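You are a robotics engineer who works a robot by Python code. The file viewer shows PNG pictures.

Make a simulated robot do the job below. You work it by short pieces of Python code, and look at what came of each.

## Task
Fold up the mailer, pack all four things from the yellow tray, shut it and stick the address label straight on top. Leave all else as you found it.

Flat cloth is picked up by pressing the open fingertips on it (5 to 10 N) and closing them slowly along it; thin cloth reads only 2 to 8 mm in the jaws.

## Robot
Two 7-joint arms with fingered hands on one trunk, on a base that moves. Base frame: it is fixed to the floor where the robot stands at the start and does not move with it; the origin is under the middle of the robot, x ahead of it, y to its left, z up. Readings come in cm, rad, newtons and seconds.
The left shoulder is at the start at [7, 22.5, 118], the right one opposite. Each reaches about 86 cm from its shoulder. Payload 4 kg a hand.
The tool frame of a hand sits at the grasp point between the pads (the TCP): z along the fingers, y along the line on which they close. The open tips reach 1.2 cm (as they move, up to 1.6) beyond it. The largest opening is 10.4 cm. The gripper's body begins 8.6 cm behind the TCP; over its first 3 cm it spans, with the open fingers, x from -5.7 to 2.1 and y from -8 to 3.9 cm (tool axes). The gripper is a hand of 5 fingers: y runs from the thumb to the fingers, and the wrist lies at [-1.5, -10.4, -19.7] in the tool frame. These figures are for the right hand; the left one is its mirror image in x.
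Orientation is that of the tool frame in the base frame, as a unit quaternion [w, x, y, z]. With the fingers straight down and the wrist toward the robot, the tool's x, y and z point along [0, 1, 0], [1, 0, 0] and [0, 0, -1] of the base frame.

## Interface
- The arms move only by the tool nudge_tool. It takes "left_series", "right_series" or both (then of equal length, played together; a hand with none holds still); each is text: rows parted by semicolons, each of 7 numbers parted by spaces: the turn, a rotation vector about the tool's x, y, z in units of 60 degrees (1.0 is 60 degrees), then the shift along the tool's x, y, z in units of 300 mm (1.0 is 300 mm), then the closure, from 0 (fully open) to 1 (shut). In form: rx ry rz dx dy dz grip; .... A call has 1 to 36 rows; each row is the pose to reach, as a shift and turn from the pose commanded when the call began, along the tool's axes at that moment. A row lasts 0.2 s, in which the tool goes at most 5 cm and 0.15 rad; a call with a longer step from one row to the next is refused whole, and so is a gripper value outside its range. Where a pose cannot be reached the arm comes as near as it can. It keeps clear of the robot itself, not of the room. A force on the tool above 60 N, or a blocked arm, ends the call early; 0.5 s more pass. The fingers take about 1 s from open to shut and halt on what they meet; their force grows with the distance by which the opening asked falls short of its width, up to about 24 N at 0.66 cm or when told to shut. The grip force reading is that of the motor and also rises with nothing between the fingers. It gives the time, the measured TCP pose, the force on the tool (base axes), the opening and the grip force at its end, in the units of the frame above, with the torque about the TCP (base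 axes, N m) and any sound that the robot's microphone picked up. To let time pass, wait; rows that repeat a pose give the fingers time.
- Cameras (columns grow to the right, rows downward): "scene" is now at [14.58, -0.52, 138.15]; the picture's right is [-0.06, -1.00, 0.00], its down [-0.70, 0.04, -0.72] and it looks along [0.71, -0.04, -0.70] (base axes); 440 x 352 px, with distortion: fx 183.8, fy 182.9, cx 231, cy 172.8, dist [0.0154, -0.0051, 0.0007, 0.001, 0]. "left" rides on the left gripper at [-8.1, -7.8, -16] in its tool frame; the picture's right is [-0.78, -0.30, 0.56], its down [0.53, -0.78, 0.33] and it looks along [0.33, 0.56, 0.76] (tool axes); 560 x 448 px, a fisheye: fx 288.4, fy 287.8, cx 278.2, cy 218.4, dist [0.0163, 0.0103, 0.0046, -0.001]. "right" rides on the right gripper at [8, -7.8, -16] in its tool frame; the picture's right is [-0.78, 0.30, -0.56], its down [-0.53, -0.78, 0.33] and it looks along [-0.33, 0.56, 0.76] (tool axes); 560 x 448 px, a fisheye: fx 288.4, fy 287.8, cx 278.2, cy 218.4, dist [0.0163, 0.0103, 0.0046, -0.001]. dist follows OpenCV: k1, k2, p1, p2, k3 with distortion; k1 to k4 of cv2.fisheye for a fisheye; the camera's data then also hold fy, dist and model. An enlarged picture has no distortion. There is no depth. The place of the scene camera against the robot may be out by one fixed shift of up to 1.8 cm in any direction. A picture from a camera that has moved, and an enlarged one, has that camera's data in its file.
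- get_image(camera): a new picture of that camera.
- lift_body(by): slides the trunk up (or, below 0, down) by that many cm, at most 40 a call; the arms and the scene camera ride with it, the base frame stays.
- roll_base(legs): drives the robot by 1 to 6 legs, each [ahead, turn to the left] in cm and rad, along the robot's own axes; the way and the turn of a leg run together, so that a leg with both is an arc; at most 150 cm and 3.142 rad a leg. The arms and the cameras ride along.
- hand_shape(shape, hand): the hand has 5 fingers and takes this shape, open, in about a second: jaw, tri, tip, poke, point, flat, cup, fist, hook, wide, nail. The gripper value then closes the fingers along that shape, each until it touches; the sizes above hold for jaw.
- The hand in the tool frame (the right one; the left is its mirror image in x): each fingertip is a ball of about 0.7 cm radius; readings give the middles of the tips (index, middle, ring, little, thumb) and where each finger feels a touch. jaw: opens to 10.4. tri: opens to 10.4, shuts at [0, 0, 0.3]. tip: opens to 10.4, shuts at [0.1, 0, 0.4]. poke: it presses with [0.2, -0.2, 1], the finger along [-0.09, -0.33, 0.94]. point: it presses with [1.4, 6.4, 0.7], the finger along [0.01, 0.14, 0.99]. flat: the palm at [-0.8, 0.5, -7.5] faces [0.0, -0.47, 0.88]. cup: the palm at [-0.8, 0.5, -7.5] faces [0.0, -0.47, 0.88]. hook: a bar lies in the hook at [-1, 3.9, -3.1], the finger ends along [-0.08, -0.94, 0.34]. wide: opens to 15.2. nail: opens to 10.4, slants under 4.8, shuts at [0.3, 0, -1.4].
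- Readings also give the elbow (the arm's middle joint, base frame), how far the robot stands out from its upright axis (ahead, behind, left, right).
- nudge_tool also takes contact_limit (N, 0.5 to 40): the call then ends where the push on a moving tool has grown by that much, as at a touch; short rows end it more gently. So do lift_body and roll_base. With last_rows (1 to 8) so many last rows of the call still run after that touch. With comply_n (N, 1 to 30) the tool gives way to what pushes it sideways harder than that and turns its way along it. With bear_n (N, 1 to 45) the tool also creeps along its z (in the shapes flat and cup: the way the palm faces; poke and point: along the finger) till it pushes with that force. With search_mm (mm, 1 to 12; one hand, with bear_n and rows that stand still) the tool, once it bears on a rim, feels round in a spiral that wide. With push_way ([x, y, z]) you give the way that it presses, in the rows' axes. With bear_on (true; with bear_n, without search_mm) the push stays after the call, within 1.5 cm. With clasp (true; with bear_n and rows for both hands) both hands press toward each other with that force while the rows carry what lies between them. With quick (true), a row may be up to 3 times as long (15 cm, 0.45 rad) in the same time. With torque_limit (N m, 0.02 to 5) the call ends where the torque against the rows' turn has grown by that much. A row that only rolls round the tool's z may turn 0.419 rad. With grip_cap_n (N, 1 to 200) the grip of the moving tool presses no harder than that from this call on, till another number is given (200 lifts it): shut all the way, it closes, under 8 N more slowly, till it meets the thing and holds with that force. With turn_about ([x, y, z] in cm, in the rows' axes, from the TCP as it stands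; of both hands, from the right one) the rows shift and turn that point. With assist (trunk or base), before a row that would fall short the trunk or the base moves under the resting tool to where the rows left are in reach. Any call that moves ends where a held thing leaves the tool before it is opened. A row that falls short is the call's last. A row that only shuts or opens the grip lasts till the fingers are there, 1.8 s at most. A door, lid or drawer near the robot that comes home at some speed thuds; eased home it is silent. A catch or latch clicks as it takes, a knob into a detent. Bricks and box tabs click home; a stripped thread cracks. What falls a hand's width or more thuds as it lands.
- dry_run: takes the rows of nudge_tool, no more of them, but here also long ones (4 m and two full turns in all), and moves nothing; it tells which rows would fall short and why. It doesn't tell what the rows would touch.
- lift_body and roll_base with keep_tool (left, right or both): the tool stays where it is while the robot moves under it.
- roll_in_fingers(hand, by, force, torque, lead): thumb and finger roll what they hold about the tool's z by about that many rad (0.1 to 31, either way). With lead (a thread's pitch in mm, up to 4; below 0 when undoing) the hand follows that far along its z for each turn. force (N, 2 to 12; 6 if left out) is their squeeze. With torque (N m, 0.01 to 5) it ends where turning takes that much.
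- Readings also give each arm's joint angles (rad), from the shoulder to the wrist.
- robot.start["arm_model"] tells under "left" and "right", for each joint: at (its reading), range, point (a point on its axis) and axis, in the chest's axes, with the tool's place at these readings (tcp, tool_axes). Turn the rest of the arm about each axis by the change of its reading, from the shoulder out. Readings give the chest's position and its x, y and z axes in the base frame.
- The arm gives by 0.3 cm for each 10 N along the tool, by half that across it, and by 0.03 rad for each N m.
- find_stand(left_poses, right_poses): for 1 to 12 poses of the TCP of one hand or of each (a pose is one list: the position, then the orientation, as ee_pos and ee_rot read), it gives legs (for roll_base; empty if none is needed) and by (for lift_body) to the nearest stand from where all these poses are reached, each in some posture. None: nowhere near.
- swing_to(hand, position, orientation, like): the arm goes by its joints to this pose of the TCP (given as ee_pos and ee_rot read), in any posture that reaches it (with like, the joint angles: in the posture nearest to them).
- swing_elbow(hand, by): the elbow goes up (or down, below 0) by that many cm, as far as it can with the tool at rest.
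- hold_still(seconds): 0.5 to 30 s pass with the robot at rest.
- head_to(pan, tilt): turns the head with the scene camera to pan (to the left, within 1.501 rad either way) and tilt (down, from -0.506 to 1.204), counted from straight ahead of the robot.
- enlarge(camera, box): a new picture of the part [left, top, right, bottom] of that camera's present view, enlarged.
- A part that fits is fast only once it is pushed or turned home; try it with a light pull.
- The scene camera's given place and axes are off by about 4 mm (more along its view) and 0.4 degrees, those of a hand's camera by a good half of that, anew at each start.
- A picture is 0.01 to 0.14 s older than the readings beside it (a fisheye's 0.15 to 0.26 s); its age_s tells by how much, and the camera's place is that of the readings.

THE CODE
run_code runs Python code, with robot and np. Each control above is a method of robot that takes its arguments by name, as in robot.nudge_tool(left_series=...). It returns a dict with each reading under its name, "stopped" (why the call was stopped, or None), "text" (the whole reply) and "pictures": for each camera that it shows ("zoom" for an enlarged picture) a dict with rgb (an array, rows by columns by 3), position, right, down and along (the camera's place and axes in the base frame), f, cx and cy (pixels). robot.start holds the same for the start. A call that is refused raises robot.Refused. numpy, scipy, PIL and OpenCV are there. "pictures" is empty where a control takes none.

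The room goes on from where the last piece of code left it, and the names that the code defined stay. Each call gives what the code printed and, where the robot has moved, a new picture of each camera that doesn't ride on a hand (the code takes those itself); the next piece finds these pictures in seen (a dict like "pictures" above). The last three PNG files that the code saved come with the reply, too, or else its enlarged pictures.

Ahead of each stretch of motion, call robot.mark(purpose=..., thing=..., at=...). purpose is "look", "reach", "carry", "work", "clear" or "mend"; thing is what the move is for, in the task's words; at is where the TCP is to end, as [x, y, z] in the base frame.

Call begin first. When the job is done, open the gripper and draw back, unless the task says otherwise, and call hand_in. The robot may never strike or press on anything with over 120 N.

Request:
begin()

```text
The code runs in /workdir/runs/start0.
clock: 0.0
left_ee_pos: [55.66, 26.24, 107.24]
left_ee_rot: [0.0, 0.707, 0.707, 0.001]
left_contact_force: [0.1, -0.2, 0.9]
left_wrist_torque: [0.01, 0.02, 0.02]
left_grip_width: 10.36
left_gripper_force: 0.2
left_shape: jaw
left_fingertips: [[-0.62, 5.77, 0.27], [1.1, 5.95, 0.4], [2.84, 6.05, 0.01], [4.32, 5.66, -1.85], [0.03, -5.85, 0.22]]
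left_joint angles: [0.977, 0.702, -0.431, 1.943, 0.81, -1.876, 0.592]
left_elbow: [29.1, 43.27, 104.97]
right_ee_pos: [52.43, -11.37, 110.74]
right_ee_rot: [0.001, 0.707, 0.707, 0.0]
right_contact_force: [0.0, -0.5, 1.0]
right_wrist_torque: [0.0, -0.05, -0.01]
right_grip_width: 10.37
right_gripper_force: 0.1
right_shape: jaw
right_fingertips: [[0.65, 5.76, 0.28], [-1.08, 5.9, 0.38], [-2.84, 5.84, -0.03], [-4.2, 5.63, -1.88], [0.03, -5.87, 0.21]]
right_joint angles: [1.531, 0.623, -1.11, 1.986, -2.068, 1.792, -1.963]
right_elbow: [34.95, -40.35, 117.85]
trunk travel left (down, up): [-67.5, 26.5]
robot x, y, heading: [0.17, 0.13, 0.002]
stands out: [63.1, 27.0, 51.2, 47.7]
chest position: [-0.02, -0.02, 118.07]
chest axes: [[1.0, 0.0, -0.0002], [0.0, 1.0, 0.0], [0.0002, 0.0, 1.0]]
head pan, tilt: [-0.056, 0.773]
at 0 s; pictures: scene
```

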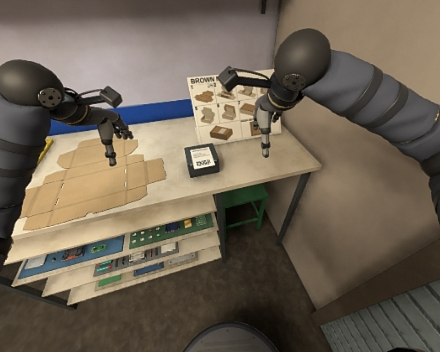

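```python
from PIL import Image
import json
print(robot.start.keys())
print(robot.start['arm_model'])
s=robot.start['pictures']['scene']
print({k:v for k,v in s.items() if k!='rgb'})
def save(p,name,scale=1):
    im=Image.fromarray(p['rgb'])
    if scale!=1: im=im.resize((int(im.width*scale),int(im.height*scale)),Image.LANCZOS)
    im.save(name)
z=robot.enlarge(camera='scene',box=[180,60,290,148]); save(z['pictures']['zoom'],'a.png')
l=robot.get_image(camera='left'); save(l['pictures']['left'],'b.png',1.5)
r=robot.get_image(camera='right'); save(r['pictures']['right'],'c.png',1.5)
print(z['text']); print({k:v for k,v in z['pictures']['zoom'].items() if k!='rgb'}, z['pictures']['zoom']['rgb'].shape)
```

```text
dict_keys(['stopped', 'text', 'clock', 'left_ee_pos', 'left_ee_rot', 'left_contact_force', 'left_wrist_torque', 'left_grip_width', 'left_gripper_force', 'left_shape', 'left_fingertips', 'left_joint angles', 'left_elbow', 'right_ee_pos', 'right_ee_rot', 'right_contact_force', 'right_wrist_torque', 'right_grip_width', 'right_gripper_force', 'right_shape', 'right_fingertips', 'right_joint angles', 'right_elbow', 'trunk travel left (down, up)', 'robot x, y, heading', 'stands out', 'chest position', 'chest axes', 'head pan, tilt', 'pictures', 'arm_model'])
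{'left': {'at': [0.97686, 0.70145, -0.43127, 1.94255, 0.80913, -1.87588, 0.59219], 'range': [[-1.15192, 2.96706], [-0.40143, 2.56563], [-2.56563, 2.56563], [0.03491, 2.51327], [-2.86234, 2.86234], [-2.00713, 2.00713], [-3.00197, 3.00197]], 'point': [[6.98, 15.49, 0.01], [6.98, 22.49, 0.01], [13.25, 28.88, -4.22], [29.33, 43.15, -12.89], [35.53, 38.85, -6.15], [45.06, 27.63, 8.95], [48.36, 27.63, 4.56]], 'axis': [[0.0, -1.0, 0.0], [0.5595, 0.0, 0.8288], [-0.6332, -0.6453, 0.4274], [0.252, -0.694, -0.6745], [-0.4519, 0.5319, -0.7161], [-0.4453, -0.8301, -0.3356], [-0.6015, -0.0002, 0.7989]], 'slides': [False, False, False, False, False, False, False], 'tcp': [55.49, 26.14, -10.78], 'tool_axes': [[-0.0007, 1.0, -0.0002], [1.0, 0.0007, -0.0004], [-0.0004, -0.0002, -1.0]]}, 'right': {'at': [1.53118, 0.62308, -1.1102, 1.98653, -2.06752, 1.79228, -1.96384], 'range': [[-1.15192, 2.96706], [-0.40143, 2.56563], [-2.56563, 2.56563], [0.03491, 2.51327], [-2.86234, 2.86234], [-2.00713, 2.00713], [-3.00197, 3.00197]], 'point': [[6.98, -15.51, 0.01], [6.98, -22.51, 0.01], [15.01, -28.28, -0.31], [34.83, -40.31, -0.2], [38.4, -31.85, 4.05], [41.9, -12.85, 12.49], [45.21, -12.85, 8.1]], 'axis': [[0.0, -1.0, 0.0], [-0.0394, 0.0, -0.9992], [0.8114, -0.5836, -0.032], [-0.2239, -0.361, 0.9053], [0.1661, 0.9012, 0.4004], [-0.7376, 0.383, -0.5561], [0.602, 0.0, -0.7985]], 'slides': [False, False, False, False, False, False, False], 'tcp': [52.35, -11.35, -7.23], 'tool_axes': [[0.0, 1.0, 0.0], [1.0, 0.0, 0.0002], [0.0002, 0.0, -1.0]]}}
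{'position': array([ 14.58,  -0.52, 138.15]), 'right': array([-5.500e-02, -9.985e-01,  1.000e-04]), 'down': array([-0.6973,  0.0384, -0.7157]), 'along': array([ 0.7146, -0.0394, -0.6984]), 'f': 183.8, 'cx': 231.0, 'cy': 172.8, 'fy': 182.9, 'dist': array([ 0.0154, -0.0051,  0.0007,  0.001 ,  0.    ]), 'model': 'radial', 'age_s': 0.031}
3.98 times; it has an f, cx and cy of its own
{'position': array([ 14.58,  -0.52, 138.15]), 'right': array([-5.500e-02, -9.985e-01,  1.000e-04]), 'down': array([-0.6973,  0.0384, -0.7157]), 'along': array([ 0.7146, -0.0394, -0.6984]), 'f': 732.1, 'cx': 204.2, 'cy': 449.6, 'age_s': 0.031} (351, 440, 3)
at 0 s; pictures: a.png, b.png, c.png
```

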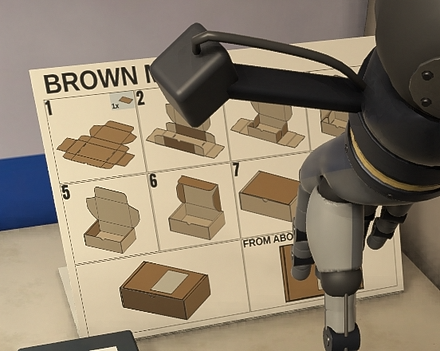

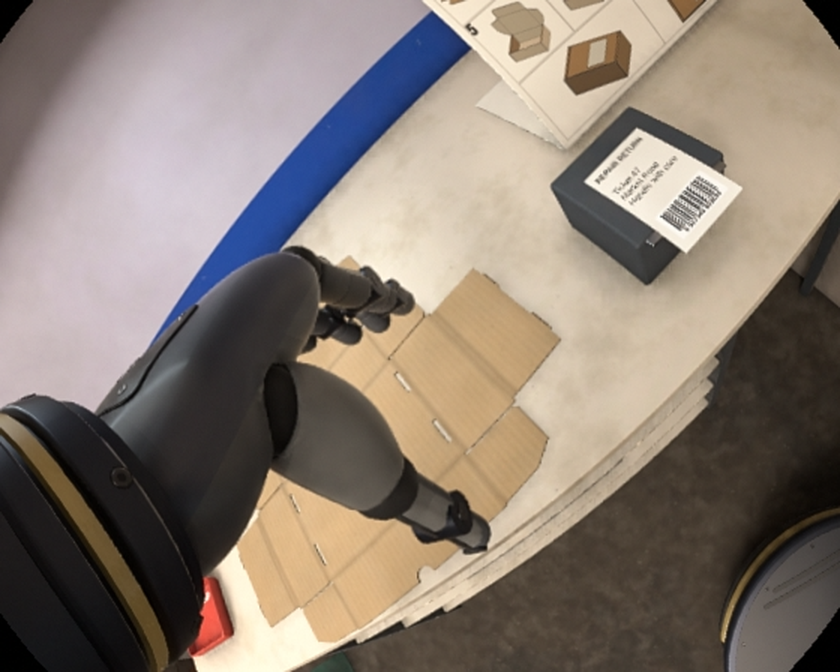

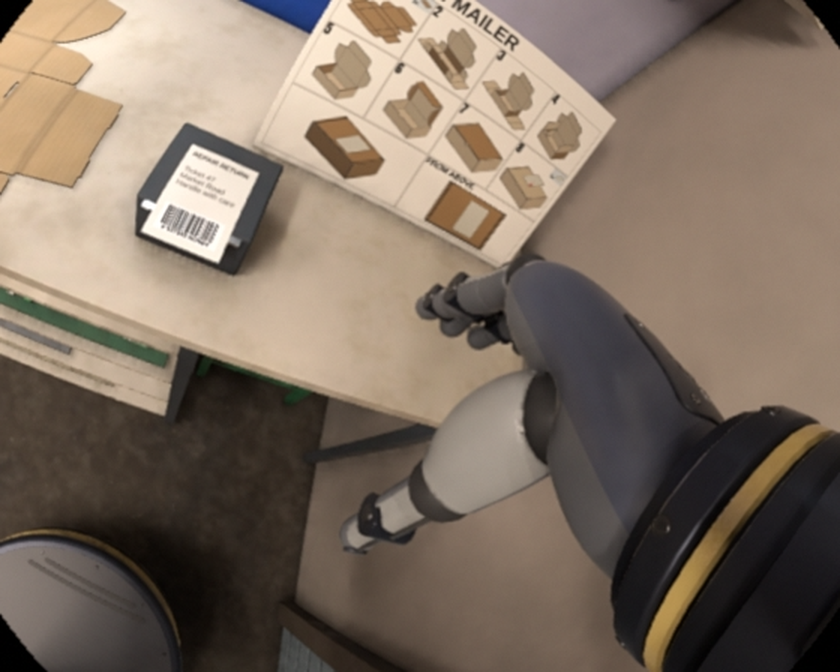

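```python
z=robot.enlarge(camera='right',box=[200,0,330,104]); save(z['pictures']['zoom'],'a.png',2)
z=robot.enlarge(camera='right',box=[270,20,420,180]); save(z['pictures']['zoom'],'b.png',2)
z=robot.enlarge(camera='scene',box=[10,120,180,256]); save(z['pictures']['zoom'],'c.png',2.5)
```

```text
at 0 s; pictures: a.png, b.png, c.png
```

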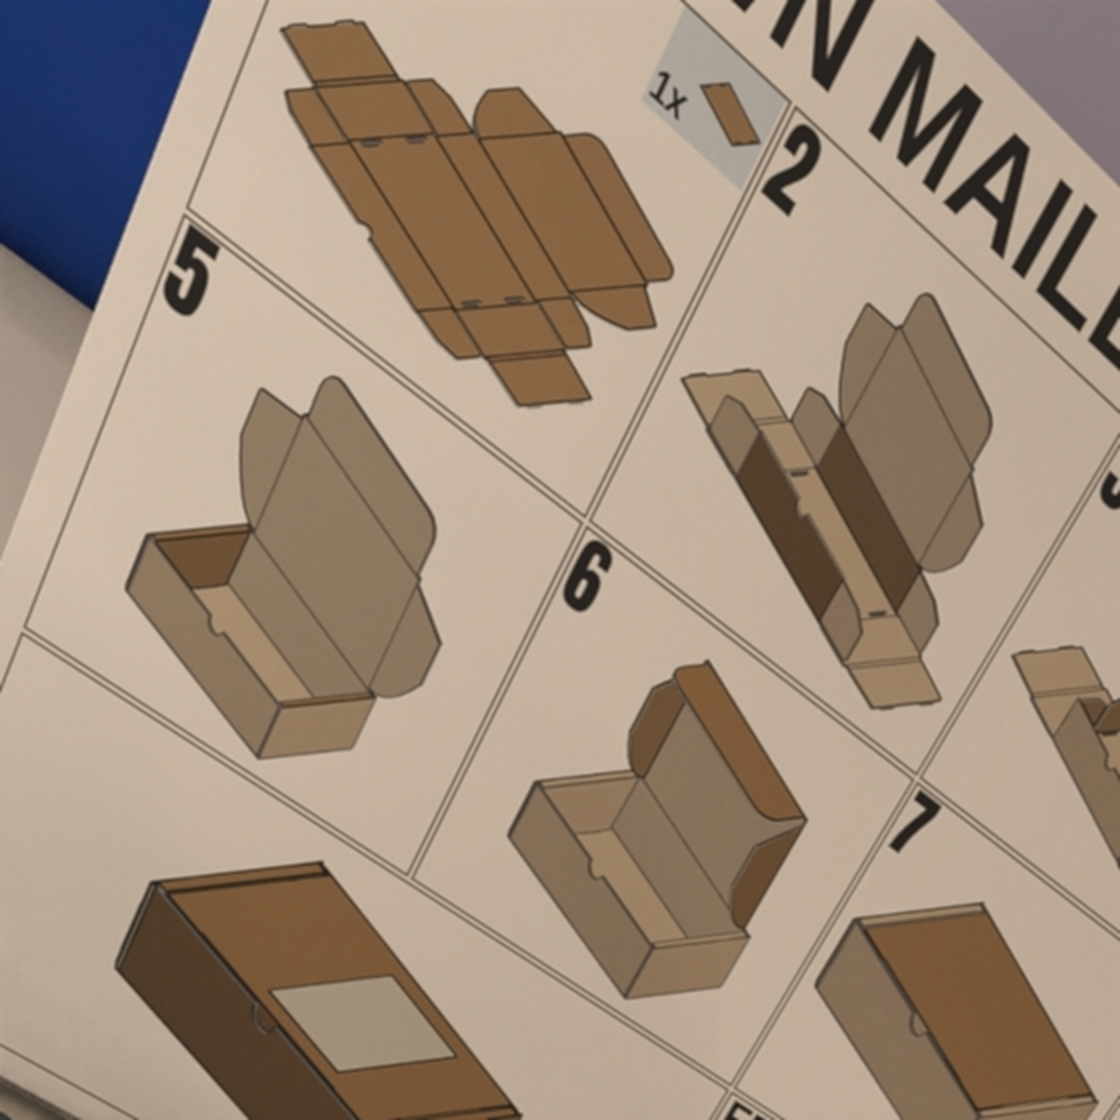

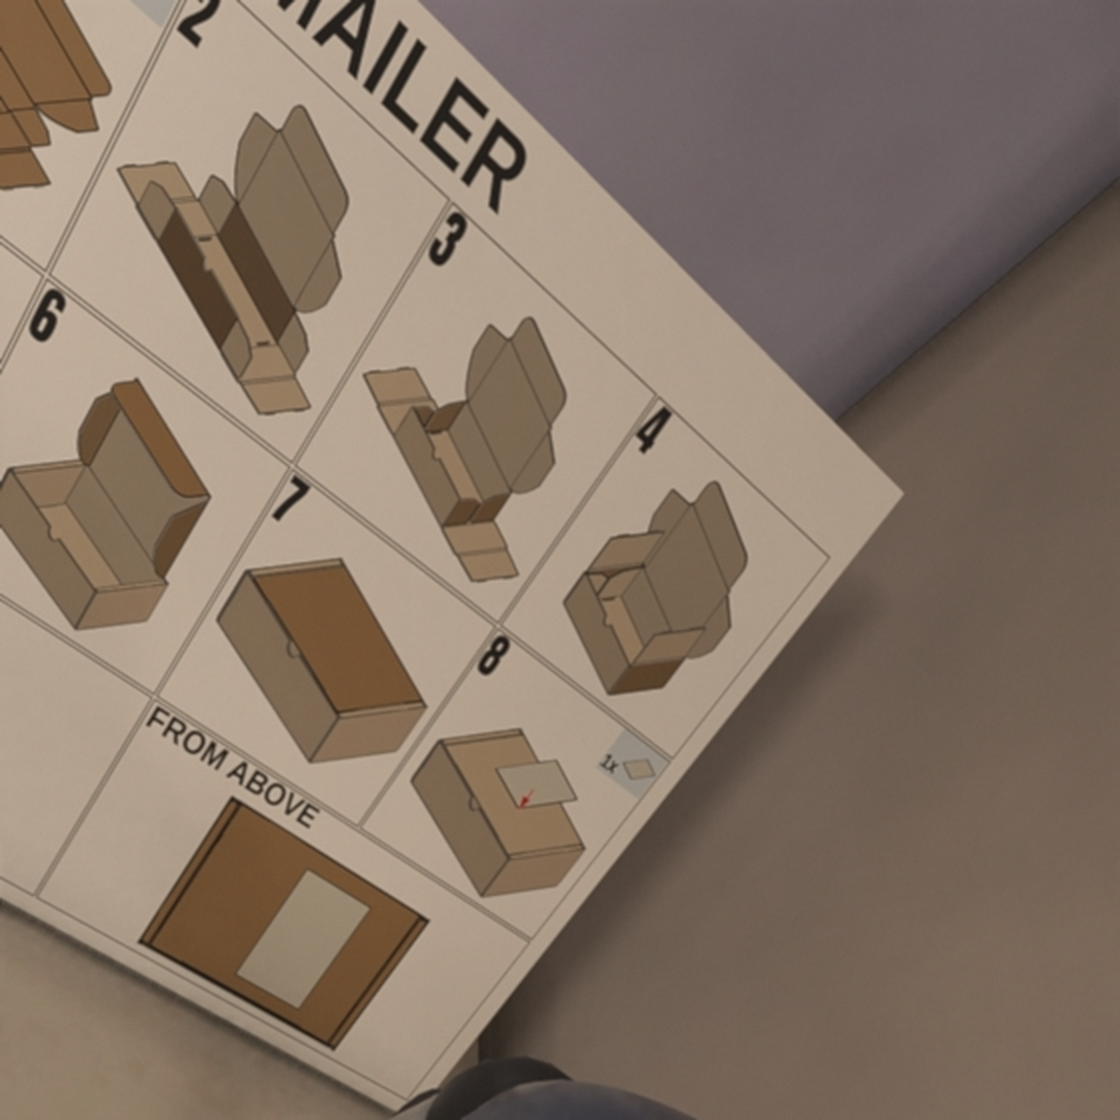

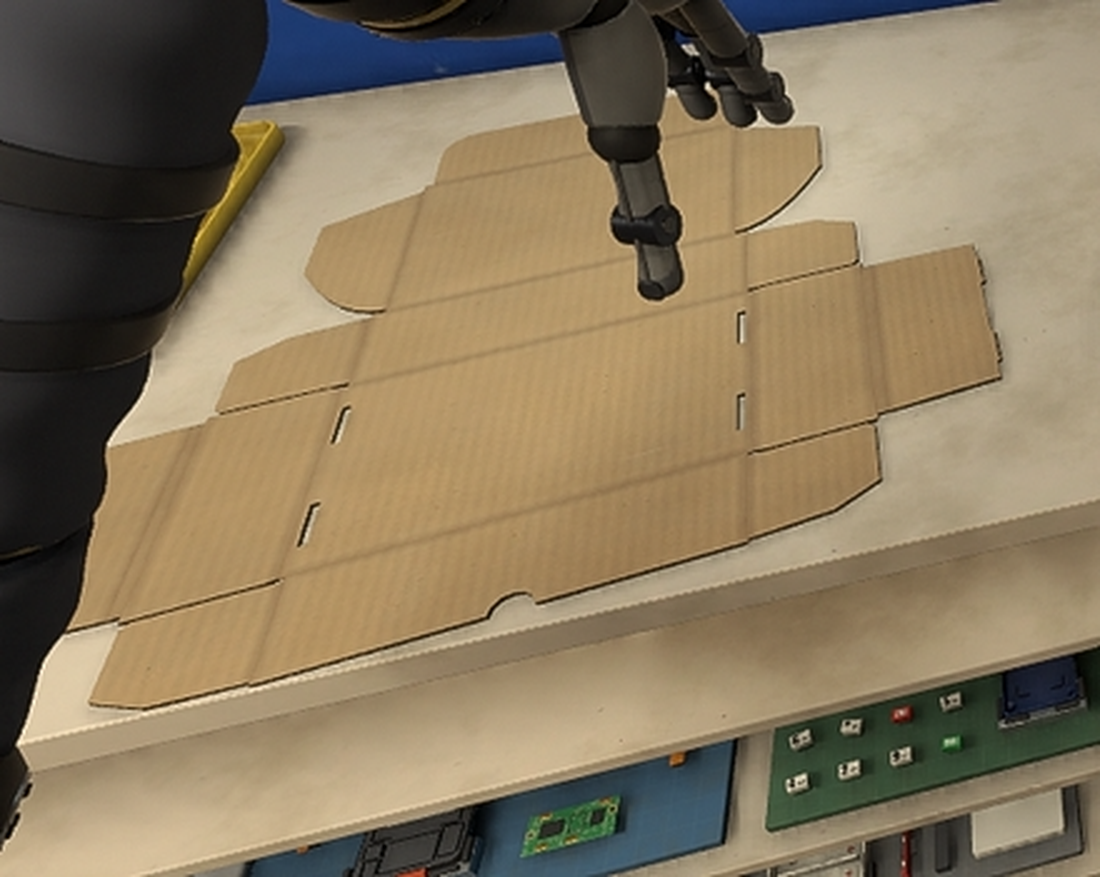

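```python
import cv2
from scipy.spatial.transform import Rotation as Rot
np.set_printoptions(precision=2,suppress=True,linewidth=150)
def ray(p,u,v):
    f=p['f']; fy=p.get('fy',f)
    K=np.array([[f,0,p['cx']],[0,fy,p['cy']],[0,0,1.]])
    pt=np.array([[[u,v]]],float)
    m=p.get('model')
    if m is None: x,y=(u-p['cx'])/f,(v-p['cy'])/fy
    elif m=='radial': x,y=cv2.undistortPoints(pt,K,np.array(p['dist']))[0,0]
    else: x,y=cv2.fisheye.undistortPoints(pt,K,np.array(p['dist'])[:4])[0,0]
    d=x*p['right']+y*p['down']+p['along']
    return np.array(p['position'],float),d/np.linalg.norm(d)
def onz(p,u,v,z):
    o,d=ray(p,u,v); return o+d*(z-o[2])/d[2]
def proj(p,X):
    X=np.atleast_2d(np.array(X,float))-p['position']
    c=np.stack([X@p['right'],X@p['down'],X@p['along']],1)
    f=p['f']; fy=p.get('fy',f); m=p.get('model')
    K=np.array([[f,0,p['cx']],[0,fy,p['cy']],[0,0,1.]])
    if m is None: return np.stack([f*c[:,0]/c[:,2]+p['cx'],fy*c[:,1]/c[:,2]+p['cy']],1)
    if m=='radial': return cv2.projectPoints(c,np.zeros(3),np.zeros(3),K,np.array(p['dist']))[0][:,0]
    r=np.hypot(c[:,0],c[:,1]); th=np.arctan2(r,c[:,2]); k=p['dist']
    td=th*(1+k[0]*th**2+k[1]*th**4+k[2]*th**6+k[3]*th**8)
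    return np.stack([f*td*c[:,0]/np.maximum(r,1e-9)+p['cx'],fy*td*c[:,1]/np.maximum(r,1e-9)+p['cy']],1)
def tri(*obs):
    A=np.zeros((3,3));b=np.zeros(3); rs=[ray(*o) for o in obs]
    for o,d in rs:
        M=np.eye(3)-np.outer(d,d);A+=M;b+=M@o
    X=np.linalg.solve(A,b)
    return X,[round(float(np.linalg.norm(np.cross(X-o,d))),2) for o,d in rs]
S0=robot.get_image(camera='scene')['pictures']['scene']; L0=l['pictures']['left']; R0=r['pictures']['right']
Z0=z['pictures']['zoom']
print({k:v for k,v in L0.items() if k!='rgb'})
# corners of right inner panel
print(tri((Z0,974/2.5,245/2.5),(L0,474/1.5,269/1.5),(R0,121/1.5,104/1.5)))
print(tri((Z0,1001/2.5,378/2.5),(L0,560/1.5,340/1.5),(R0,72/1.5,185/1.5)))
zl=robot.enlarge(camera='left',box=[130,150,390,440]); ZL0=zl['pictures']['zoom']; save(ZL0,'b.png',2)
zr=robot.enlarge(camera='right',box=[0,0,200,190]); ZR0=zr['pictures']['zoom']; save(ZR0,'c.png',2)
robot.mark(purpose='look',thing='yellow tray and mailer blank',at=[55.66, 26.24, 107.24])
h=robot.head_to(pan=0.75,tilt=0.8)
print(h['text'])
S1=robot.get_image(camera='scene')['pictures']['scene']; save(S1,'a.png',2.5)
```

```text
{'position': array([ 47.68,  18.07, 123.11]), 'right': array([-0.3 , -0.78, -0.56]), 'down': array([-0.78,  0.54, -0.33]), 'along': array([ 0.55,  0.33, -0.76]), 'f': 288.4, 'cx': 278.2, 'cy': 218.4, 'fy': 287.8, 'dist': array([ 0.02,  0.01,  0.  , -0.  ]), 'model': 'fisheye', 'age_s': 0.202}
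(array([76.08, 25.07, 87.44]), [0.89, 0.31, 0.84])
(array([64.06, 21.04, 87.15]), [0.81, 0.36, 0.85])
clock: 1.5
left_ee_pos: [55.65, 26.23, 107.25]
left_ee_rot: [0.0, 0.707, 0.707, 0.001]
left_contact_force: [-0.3, -0.5, -0.9]
left_wrist_torque: [0.0, -0.04, 0.02]
left_grip_width: 10.36
left_gripper_force: 0.1
left_shape: jaw
left_fingertips: [[-0.62, 5.77, 0.27], [1.1, 5.95, 0.4], [2.84, 6.05, 0.01], [4.32, 5.66, -1.85], [0.03, -5.85, 0.22]]
left_joint angles: [0.977, 0.702, -0.431, 1.943, 0.81, -1.876, 0.592]
left_elbow: [29.1, 43.27, 104.97]
right_ee_pos: [52.43, -11.37, 110.74]
right_ee_rot: [0.001, 0.707, 0.707, 0.0]
right_contact_force: [0.5, 0.3, -1.1]
right_wrist_torque: [0.0, 0.01, 0.0]
right_grip_width: 10.37
right_gripper_force: 0.0
right_shape: jaw
right_fingertips: [[0.65, 5.76, 0.28], [-1.08, 5.9, 0.38], [-2.84, 5.84, -0.03], [-4.2, 5.63, -1.88], [0.03, -5.87, 0.21]]
right_joint angles: [1.531, 0.623, -1.11, 1.986, -2.068, 1.792, -1.963]
right_elbow: [34.95, -40.35, 117.85]
trunk travel left (down, up): [-67.5, 26.5]
robot x, y, heading: [0.17, 0.13, 0.002]
stands out: [63.1, 27.0, 51.2, 47.7]
chest position: [-0.02, -0.02, 118.07]
chest axes: [[1.0, 0.0, -0.0002], [0.0, 1.0, 0.0], [0.0002, 0.0, 1.0]]
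head pan, tilt: [0.749, 0.799]
at 2 s; pictures: scene, b.png, c.png, a.png
```

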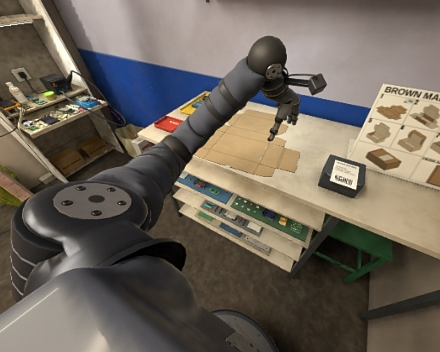

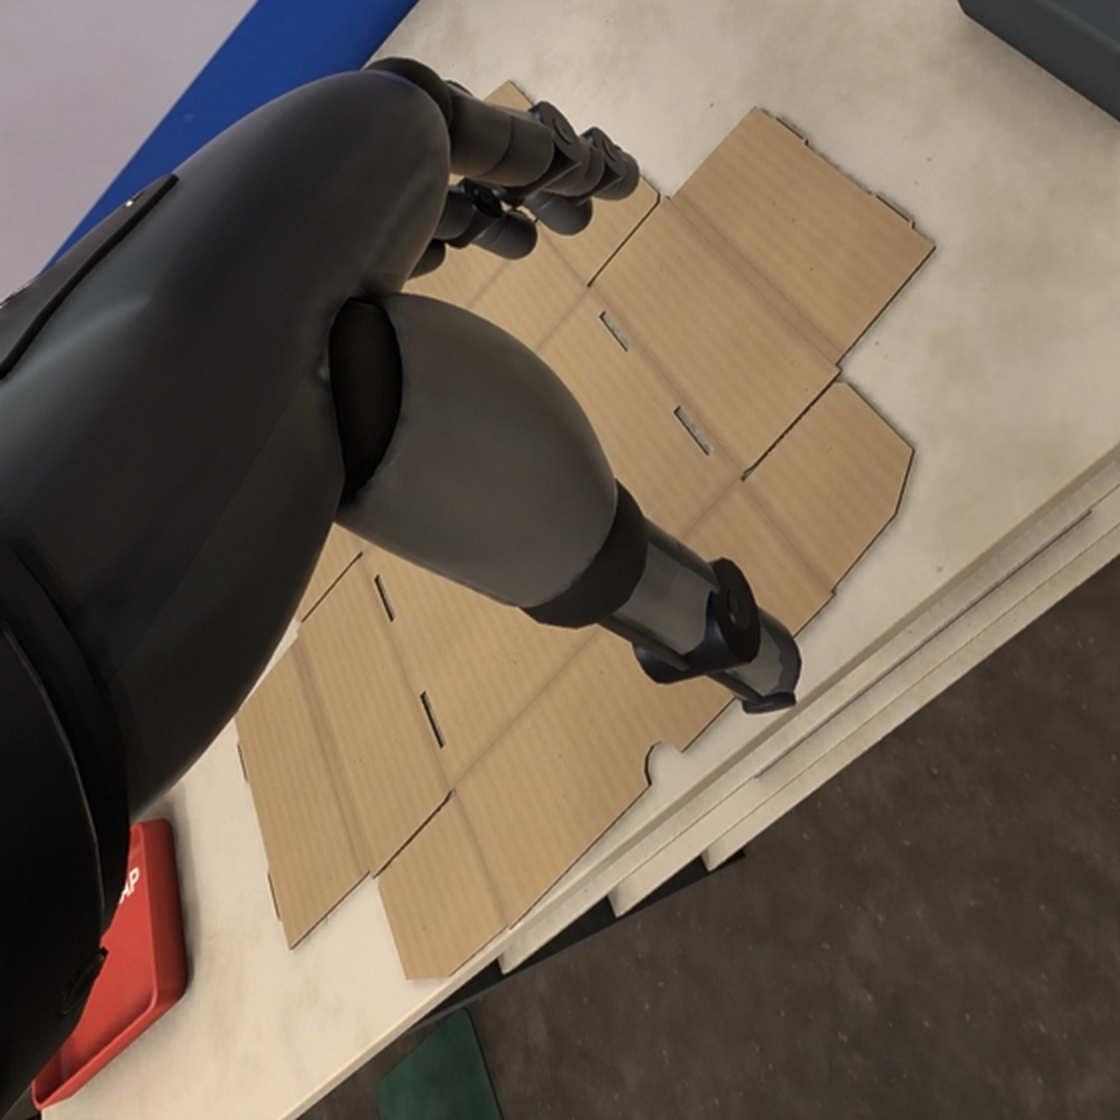

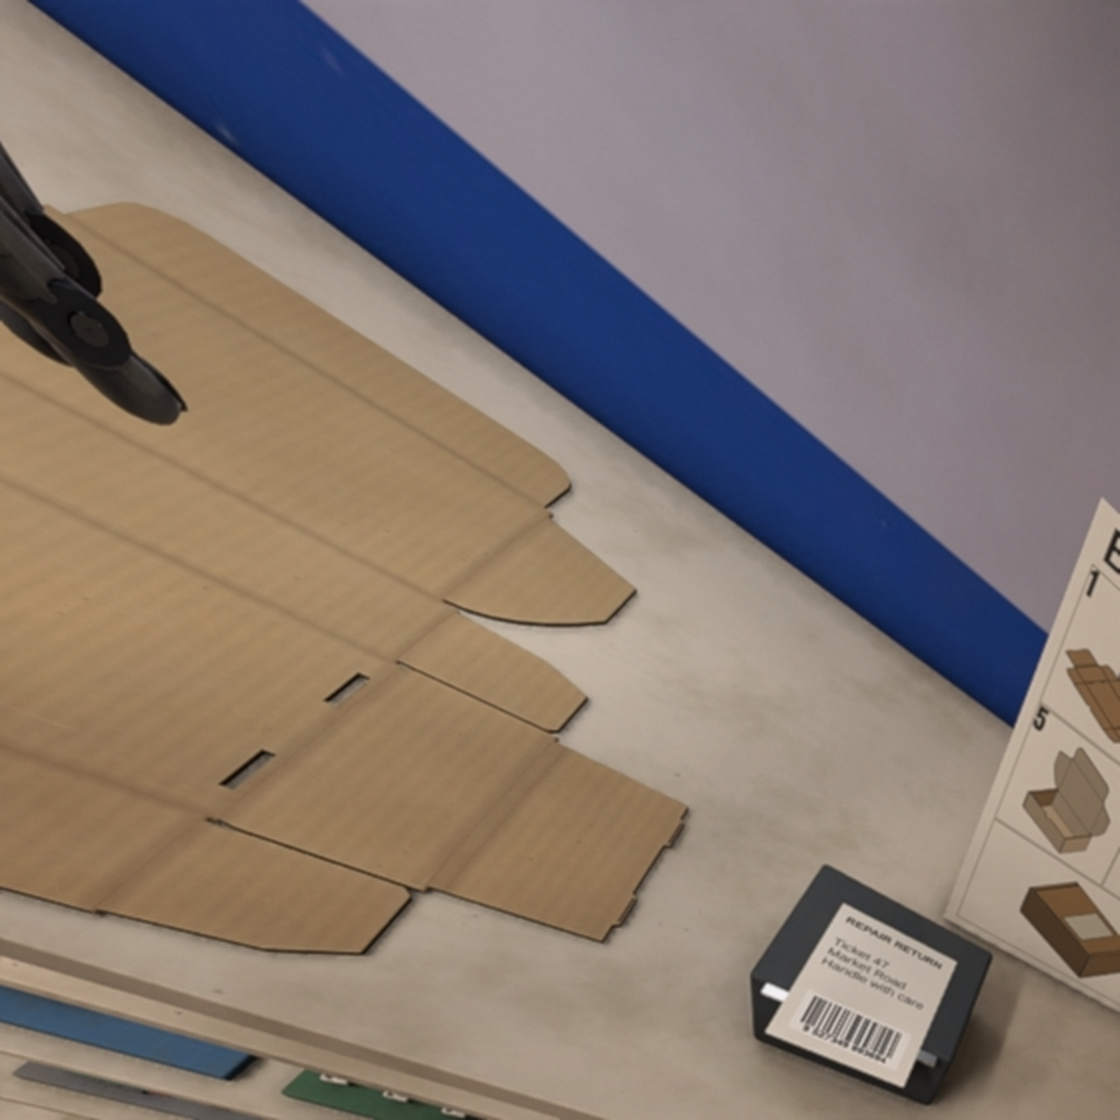

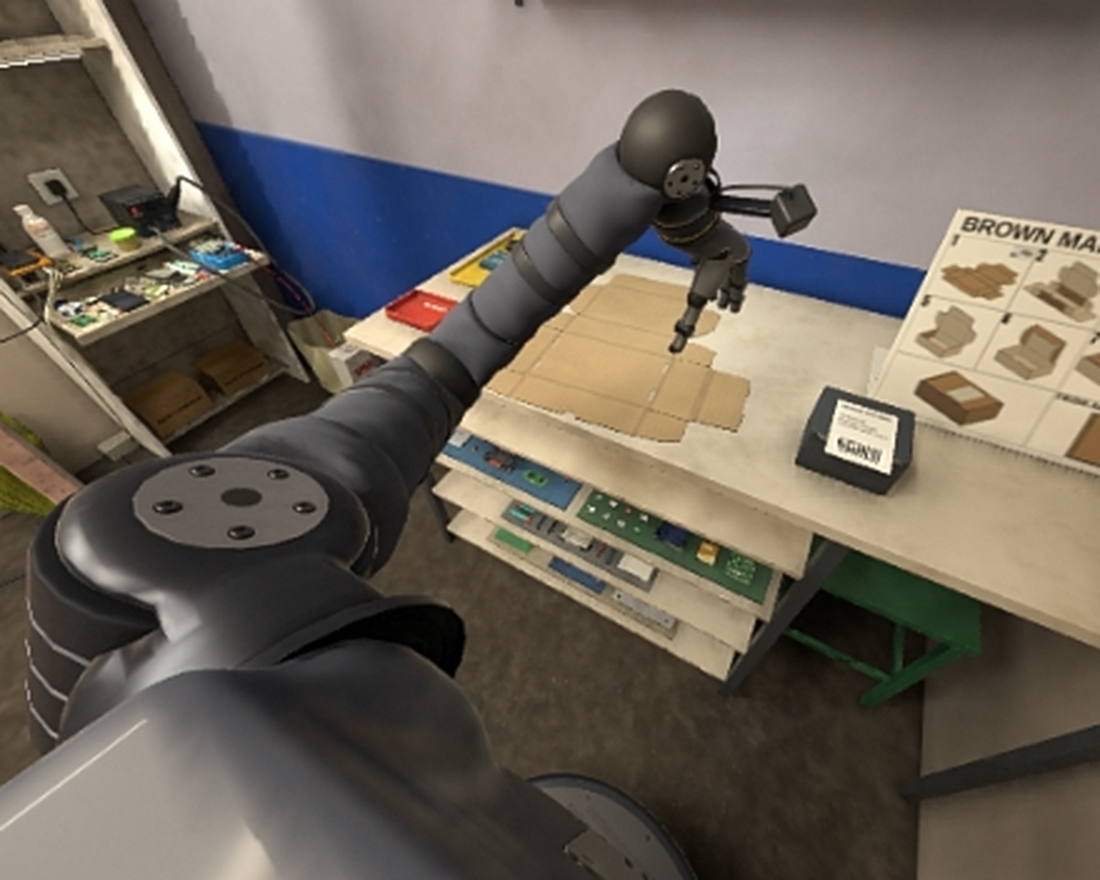

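```python
def px(u,v,s=2): return ((u+.5)/s-.5,(v+.5)/s-.5)
pts={'innerR back':((755,107),(688,808),(974,245)),'innerR front':((935,246),(603,940),(1001,378)),
'earFR tip front':((913,450),(364,953),(881,480)),'earFR chamfer':((894,516),(262,949),(838,510)),
'FR wall top corner':((833,596),(97,911),(748,543)),'floor FR':((744,480),(207,820),(750,452)),
'floor BR':((589,286),(397,661),(748,290)),'sideR top front':((839,373),(429,889),(880,412)),
'slotR back, back-left':((601,316),(359,674),(738,312)),'dustR tip':((511,81),(636,591),(819,127))}
for k,(a,b,c) in pts.items():
    X,e=tri((ZL0,*px(*a)),(ZR0,*px(*b)))
    X2,e2=tri((ZL0,*px(*a)),(ZR0,*px(*b)),(Z0,*px(*c,2.5)))
    print(k,X,e,X2,e2, proj(Z0,X)[0]-px(*c,2.5))
print(ZL0['rgb'].shape,ZL0['f'],ZR0['f'],Z0['f'])
```

```text
innerR back [77.85 25.82 84.61] [0.18, 0.18] [76.37 25.16 87.15] [0.3, 1.0, 1.02] [ 5.5  10.92]
innerR front [64.88 21.35 84.73] [0.04, 0.04] [64.04 20.95 87.21] [0.29, 0.93, 0.89] [ 6.63 11.62]
earFR tip front [57.22 26.82 84.25] [0.01, 0.01] [56.71 26.   87.08] [0.26, 0.98, 0.9] [ 6.22 14.47]
earFR chamfer [55.07 28.93 84.22] [0.02, 0.02] [54.67 27.82 87.2 ] [0.31, 0.95, 0.8] [ 3.96 15.76]
FR wall top corner [53.27 33.11 84.03] [0.05, 0.05] [52.98 31.86 86.94] [0.21, 0.95, 0.89] [ 5.22 15.72]
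floor FR [59.52 35.06 84.22] [0.07, 0.07] [58.76 33.53 87.4 ] [0.2, 1.03, 0.97] [ 4.95 15.58]
floor BR [74.09 39.88 84.54] [0.15, 0.15] [72.78 38.55 87.05] [0.2, 0.94, 1.05] [ 5.42 11.21]
sideR top front [62.16 28.39 84.03] [0.09, 0.09] [61.16 27.15 87.53] [0.5, 1.09, 0.99] [ 5.02 16.52]
slotR back, back-left [71.85 39.77 84.44] [0.18, 0.18] [70.53 38.29 87.19] [0.17, 1.01, 1.09] [ 5.6  12.24]
dustR tip [92.73 40.68 84.81] [0.21, 0.21] [91.12 39.71 86.85] [0.31, 0.96, 1.2] [5.3  9.68]
(560, 560, 3) 422.9 274.1 472.9
at 2 s; pictures: none, as the robot has not moved
```

```python
from scipy.optimize import least_squares
P3={k:tri((ZL0,*px(*a)),(ZR0,*px(*b)))[0] for k,(a,b,c) in pts.items()}
def shifted(p,d,rv=(0,0,0)):
    q=dict(p); q['position']=np.array(p['position'])+d
    R=Rot.from_rotvec(rv)
    for k in('right','down','along'): q[k]=R.apply(p[k])
    return q
def res(x):
    q=shifted(Z0,x[:3],x[3:6]); out=[]
    for k,(a,b,c) in pts.items(): out+=list(proj(q,P3[k])[0]-px(*c,2.5))
    return np.r_[out,x[3:6]/0.005,x[:3]/1.5]
sol=least_squares(res,np.zeros(6)); print(sol.x*[1,1,1,57,57,57],sol.fun)
def topview(p,z,o,ang,xr,yr,s=12):
    # rows: +X(ang) up; columns: -Y right
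    ex=np.array([np.cos(ang),np.sin(ang),0]);ey=np.array([-np.sin(ang),np.cos(ang),0])
    xs=np.arange(xr[1],xr[0],-1/s); ys=np.arange(yr[1],yr[0],-1/s)
    Xg,Yg=np.meshgrid(xs,ys,indexing='ij')
    P=np.array([o[0],o[1],z])+Xg[...,None]*ex+Yg[...,None]*ey
    uv=proj(p,P.reshape(-1,3)).reshape(Xg.shape+(2,)).astype(np.float32)
    im=cv2.remap(p['rgb'],uv[...,0],uv[...,1],cv2.INTER_CUBIC)
    return im
def gridit(im,xr,yr,s,step=5):
    im=im.copy(); ov=im.copy()
    for x in np.arange(np.ceil(xr[0]/step)*step,xr[1],step):
        r=int(round((xr[1]-x)*s)); cv2.line(ov,(0,r),(im.shape[1],r),(0,255,255),1); cv2.putText(im,'%g'%x,(2,r-2),0,0.45,(255,0,0),1);cv2.putText(ov,'%g'%x,(2,r-2),0,0.45,(255,0,0),1)
    for y in np.arange(np.ceil(yr[0]/step)*step,yr[1],step):
        c=int(round((yr[1]-y)*s)); cv2.line(ov,(c,0),(c,im.shape[0]),(0,255,255),1); cv2.putText(im,'%g'%y,(c+2,12),0,0.45,(255,0,0),1);cv2.putText(ov,'%g'%y,(c+2,12),0,0.45,(255,0,0),1)
    return cv2.addWeighted(im,0.7,ov,0.3,0)
ang=np.radians(18.3); o=(59.52,35.06)
xr=(-12,45);yr=(-22,48)
for n,p in zip('abc',[shifted(Z0,sol.x[:3],sol.x[3:]),ZL0,ZR0]):
    Image.fromarray(gridit(topview(p,84.3,o,ang,xr,yr,16),xr,yr,16)).save(n+'.png')
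```

```text
[-2.24 -0.85 -0.55 -0.16  0.1  -0.23] [-0.2  -0.39  0.46 -1.79  0.48 -0.58 -1.57  0.18  0.12 -0.34 -0.07  1.03  0.56 -0.71 -0.57  2.57  0.75 -0.02  0.38  0.02 -0.55  0.35 -0.79 -1.5
 -0.56 -0.37]
at 2 s; pictures: a.png, b.png, c.png
```

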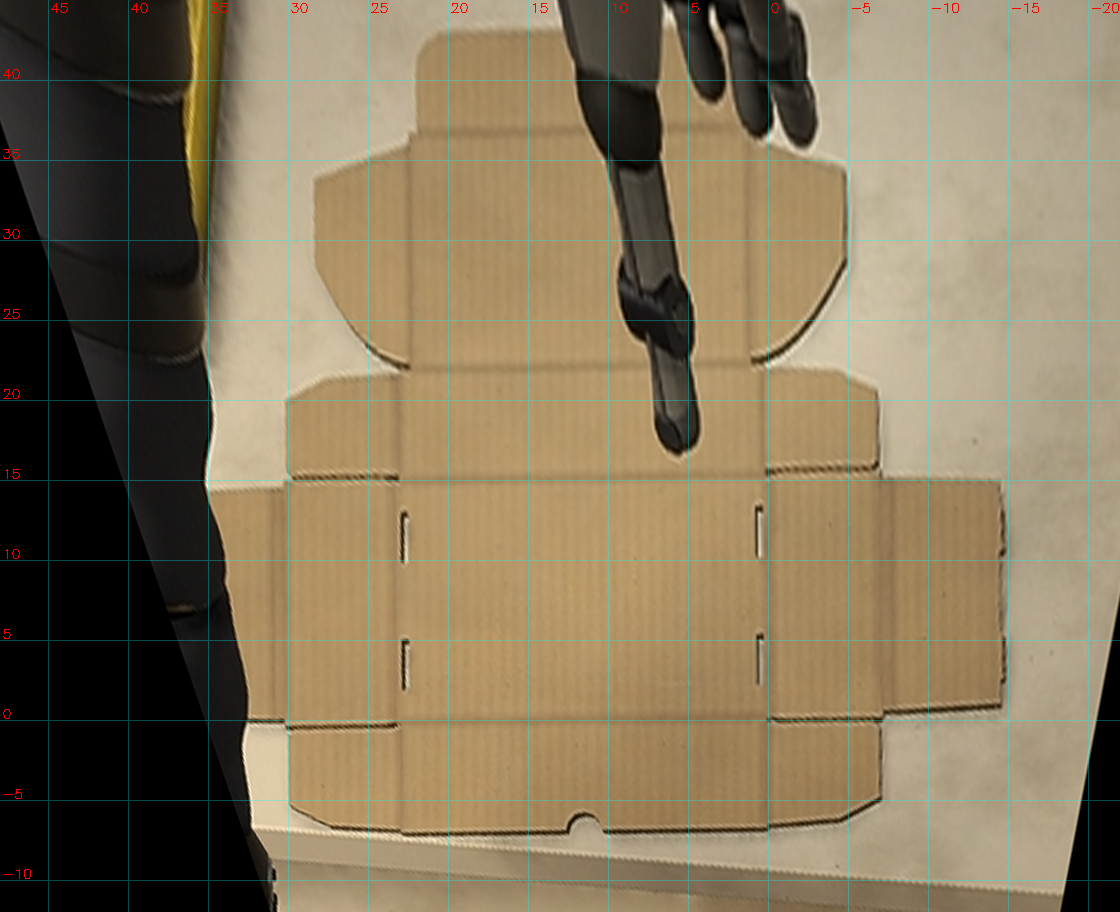

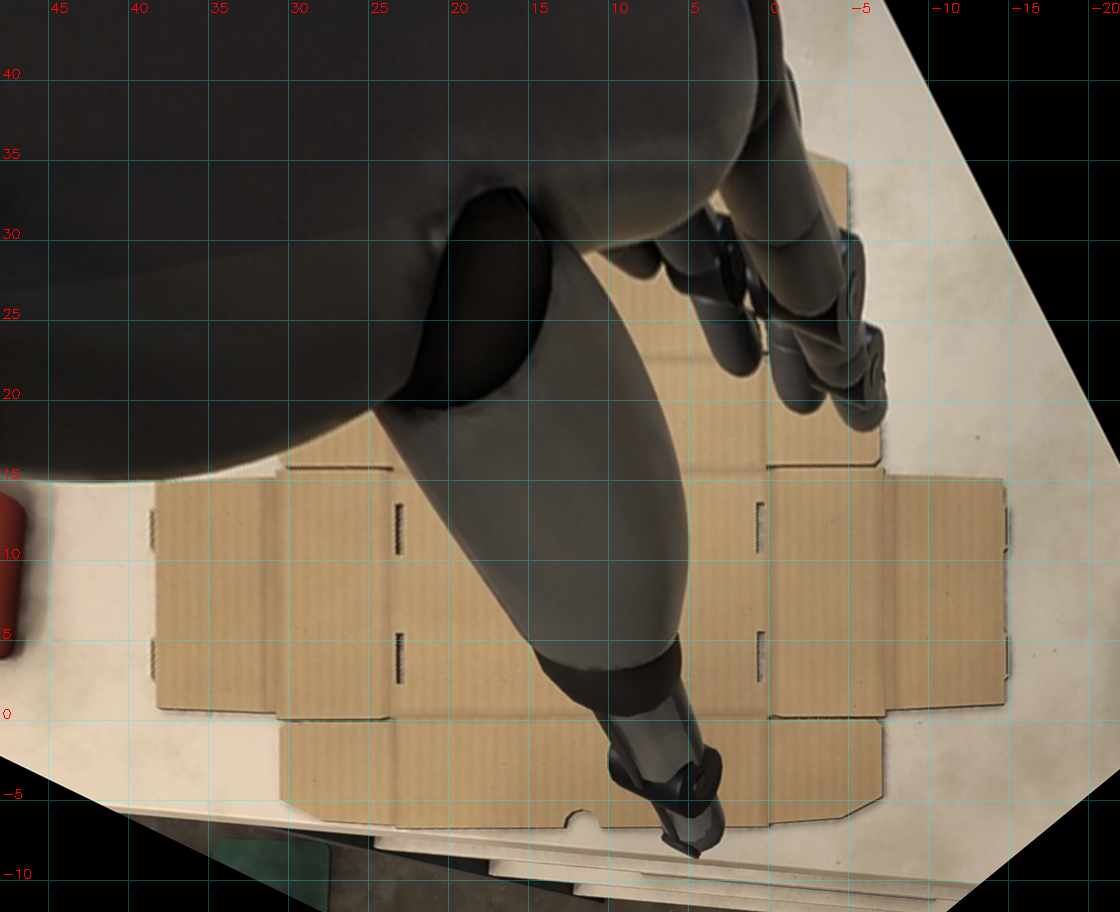

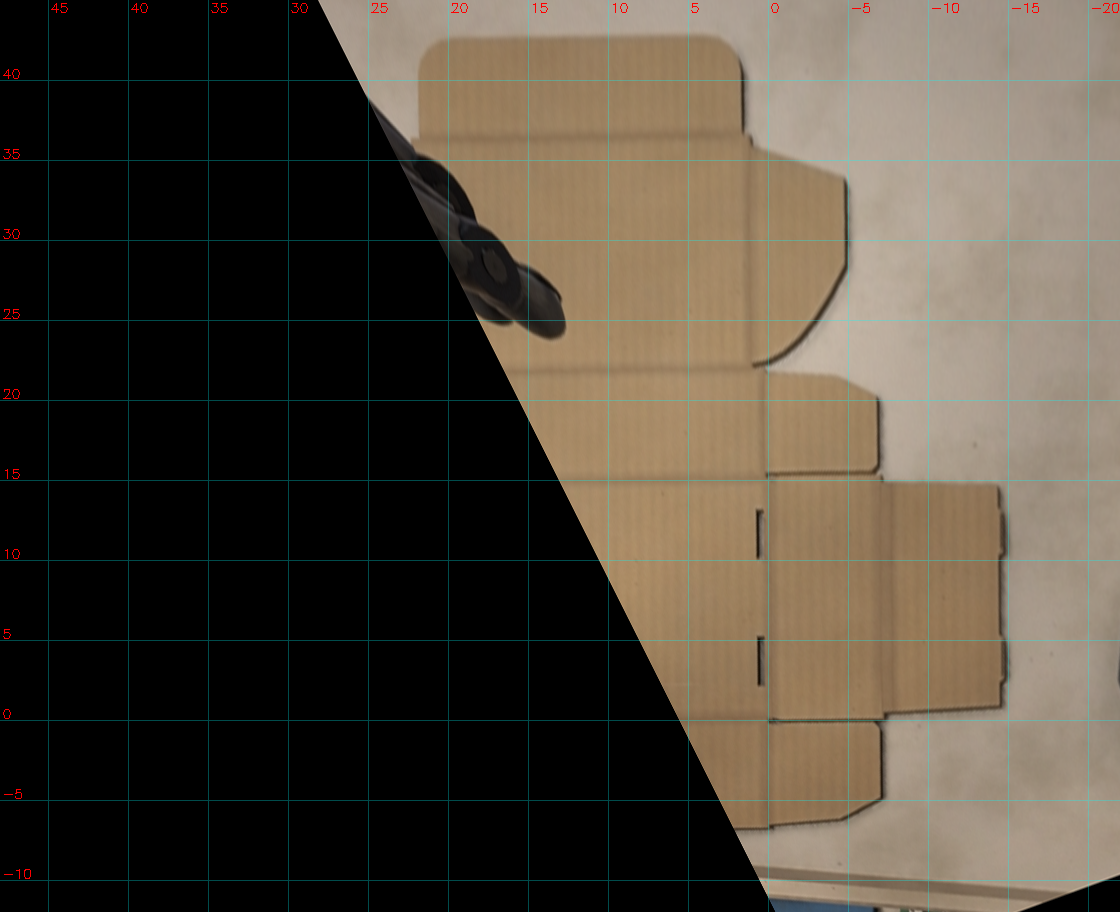

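```python
z=robot.enlarge(camera='right',box=[0,40,90,130]); save(z['pictures']['zoom'],'a.png',2)
z=robot.enlarge(camera='left',box=[260,300,353,393]); save(z['pictures']['zoom'],'b.png',2)
z=robot.enlarge(camera='scene',box=[145,80,225,144]); save(z['pictures']['zoom'],'c.png',2.5)
```

```text
at 2 s; pictures: a.png, b.png, c.png
```

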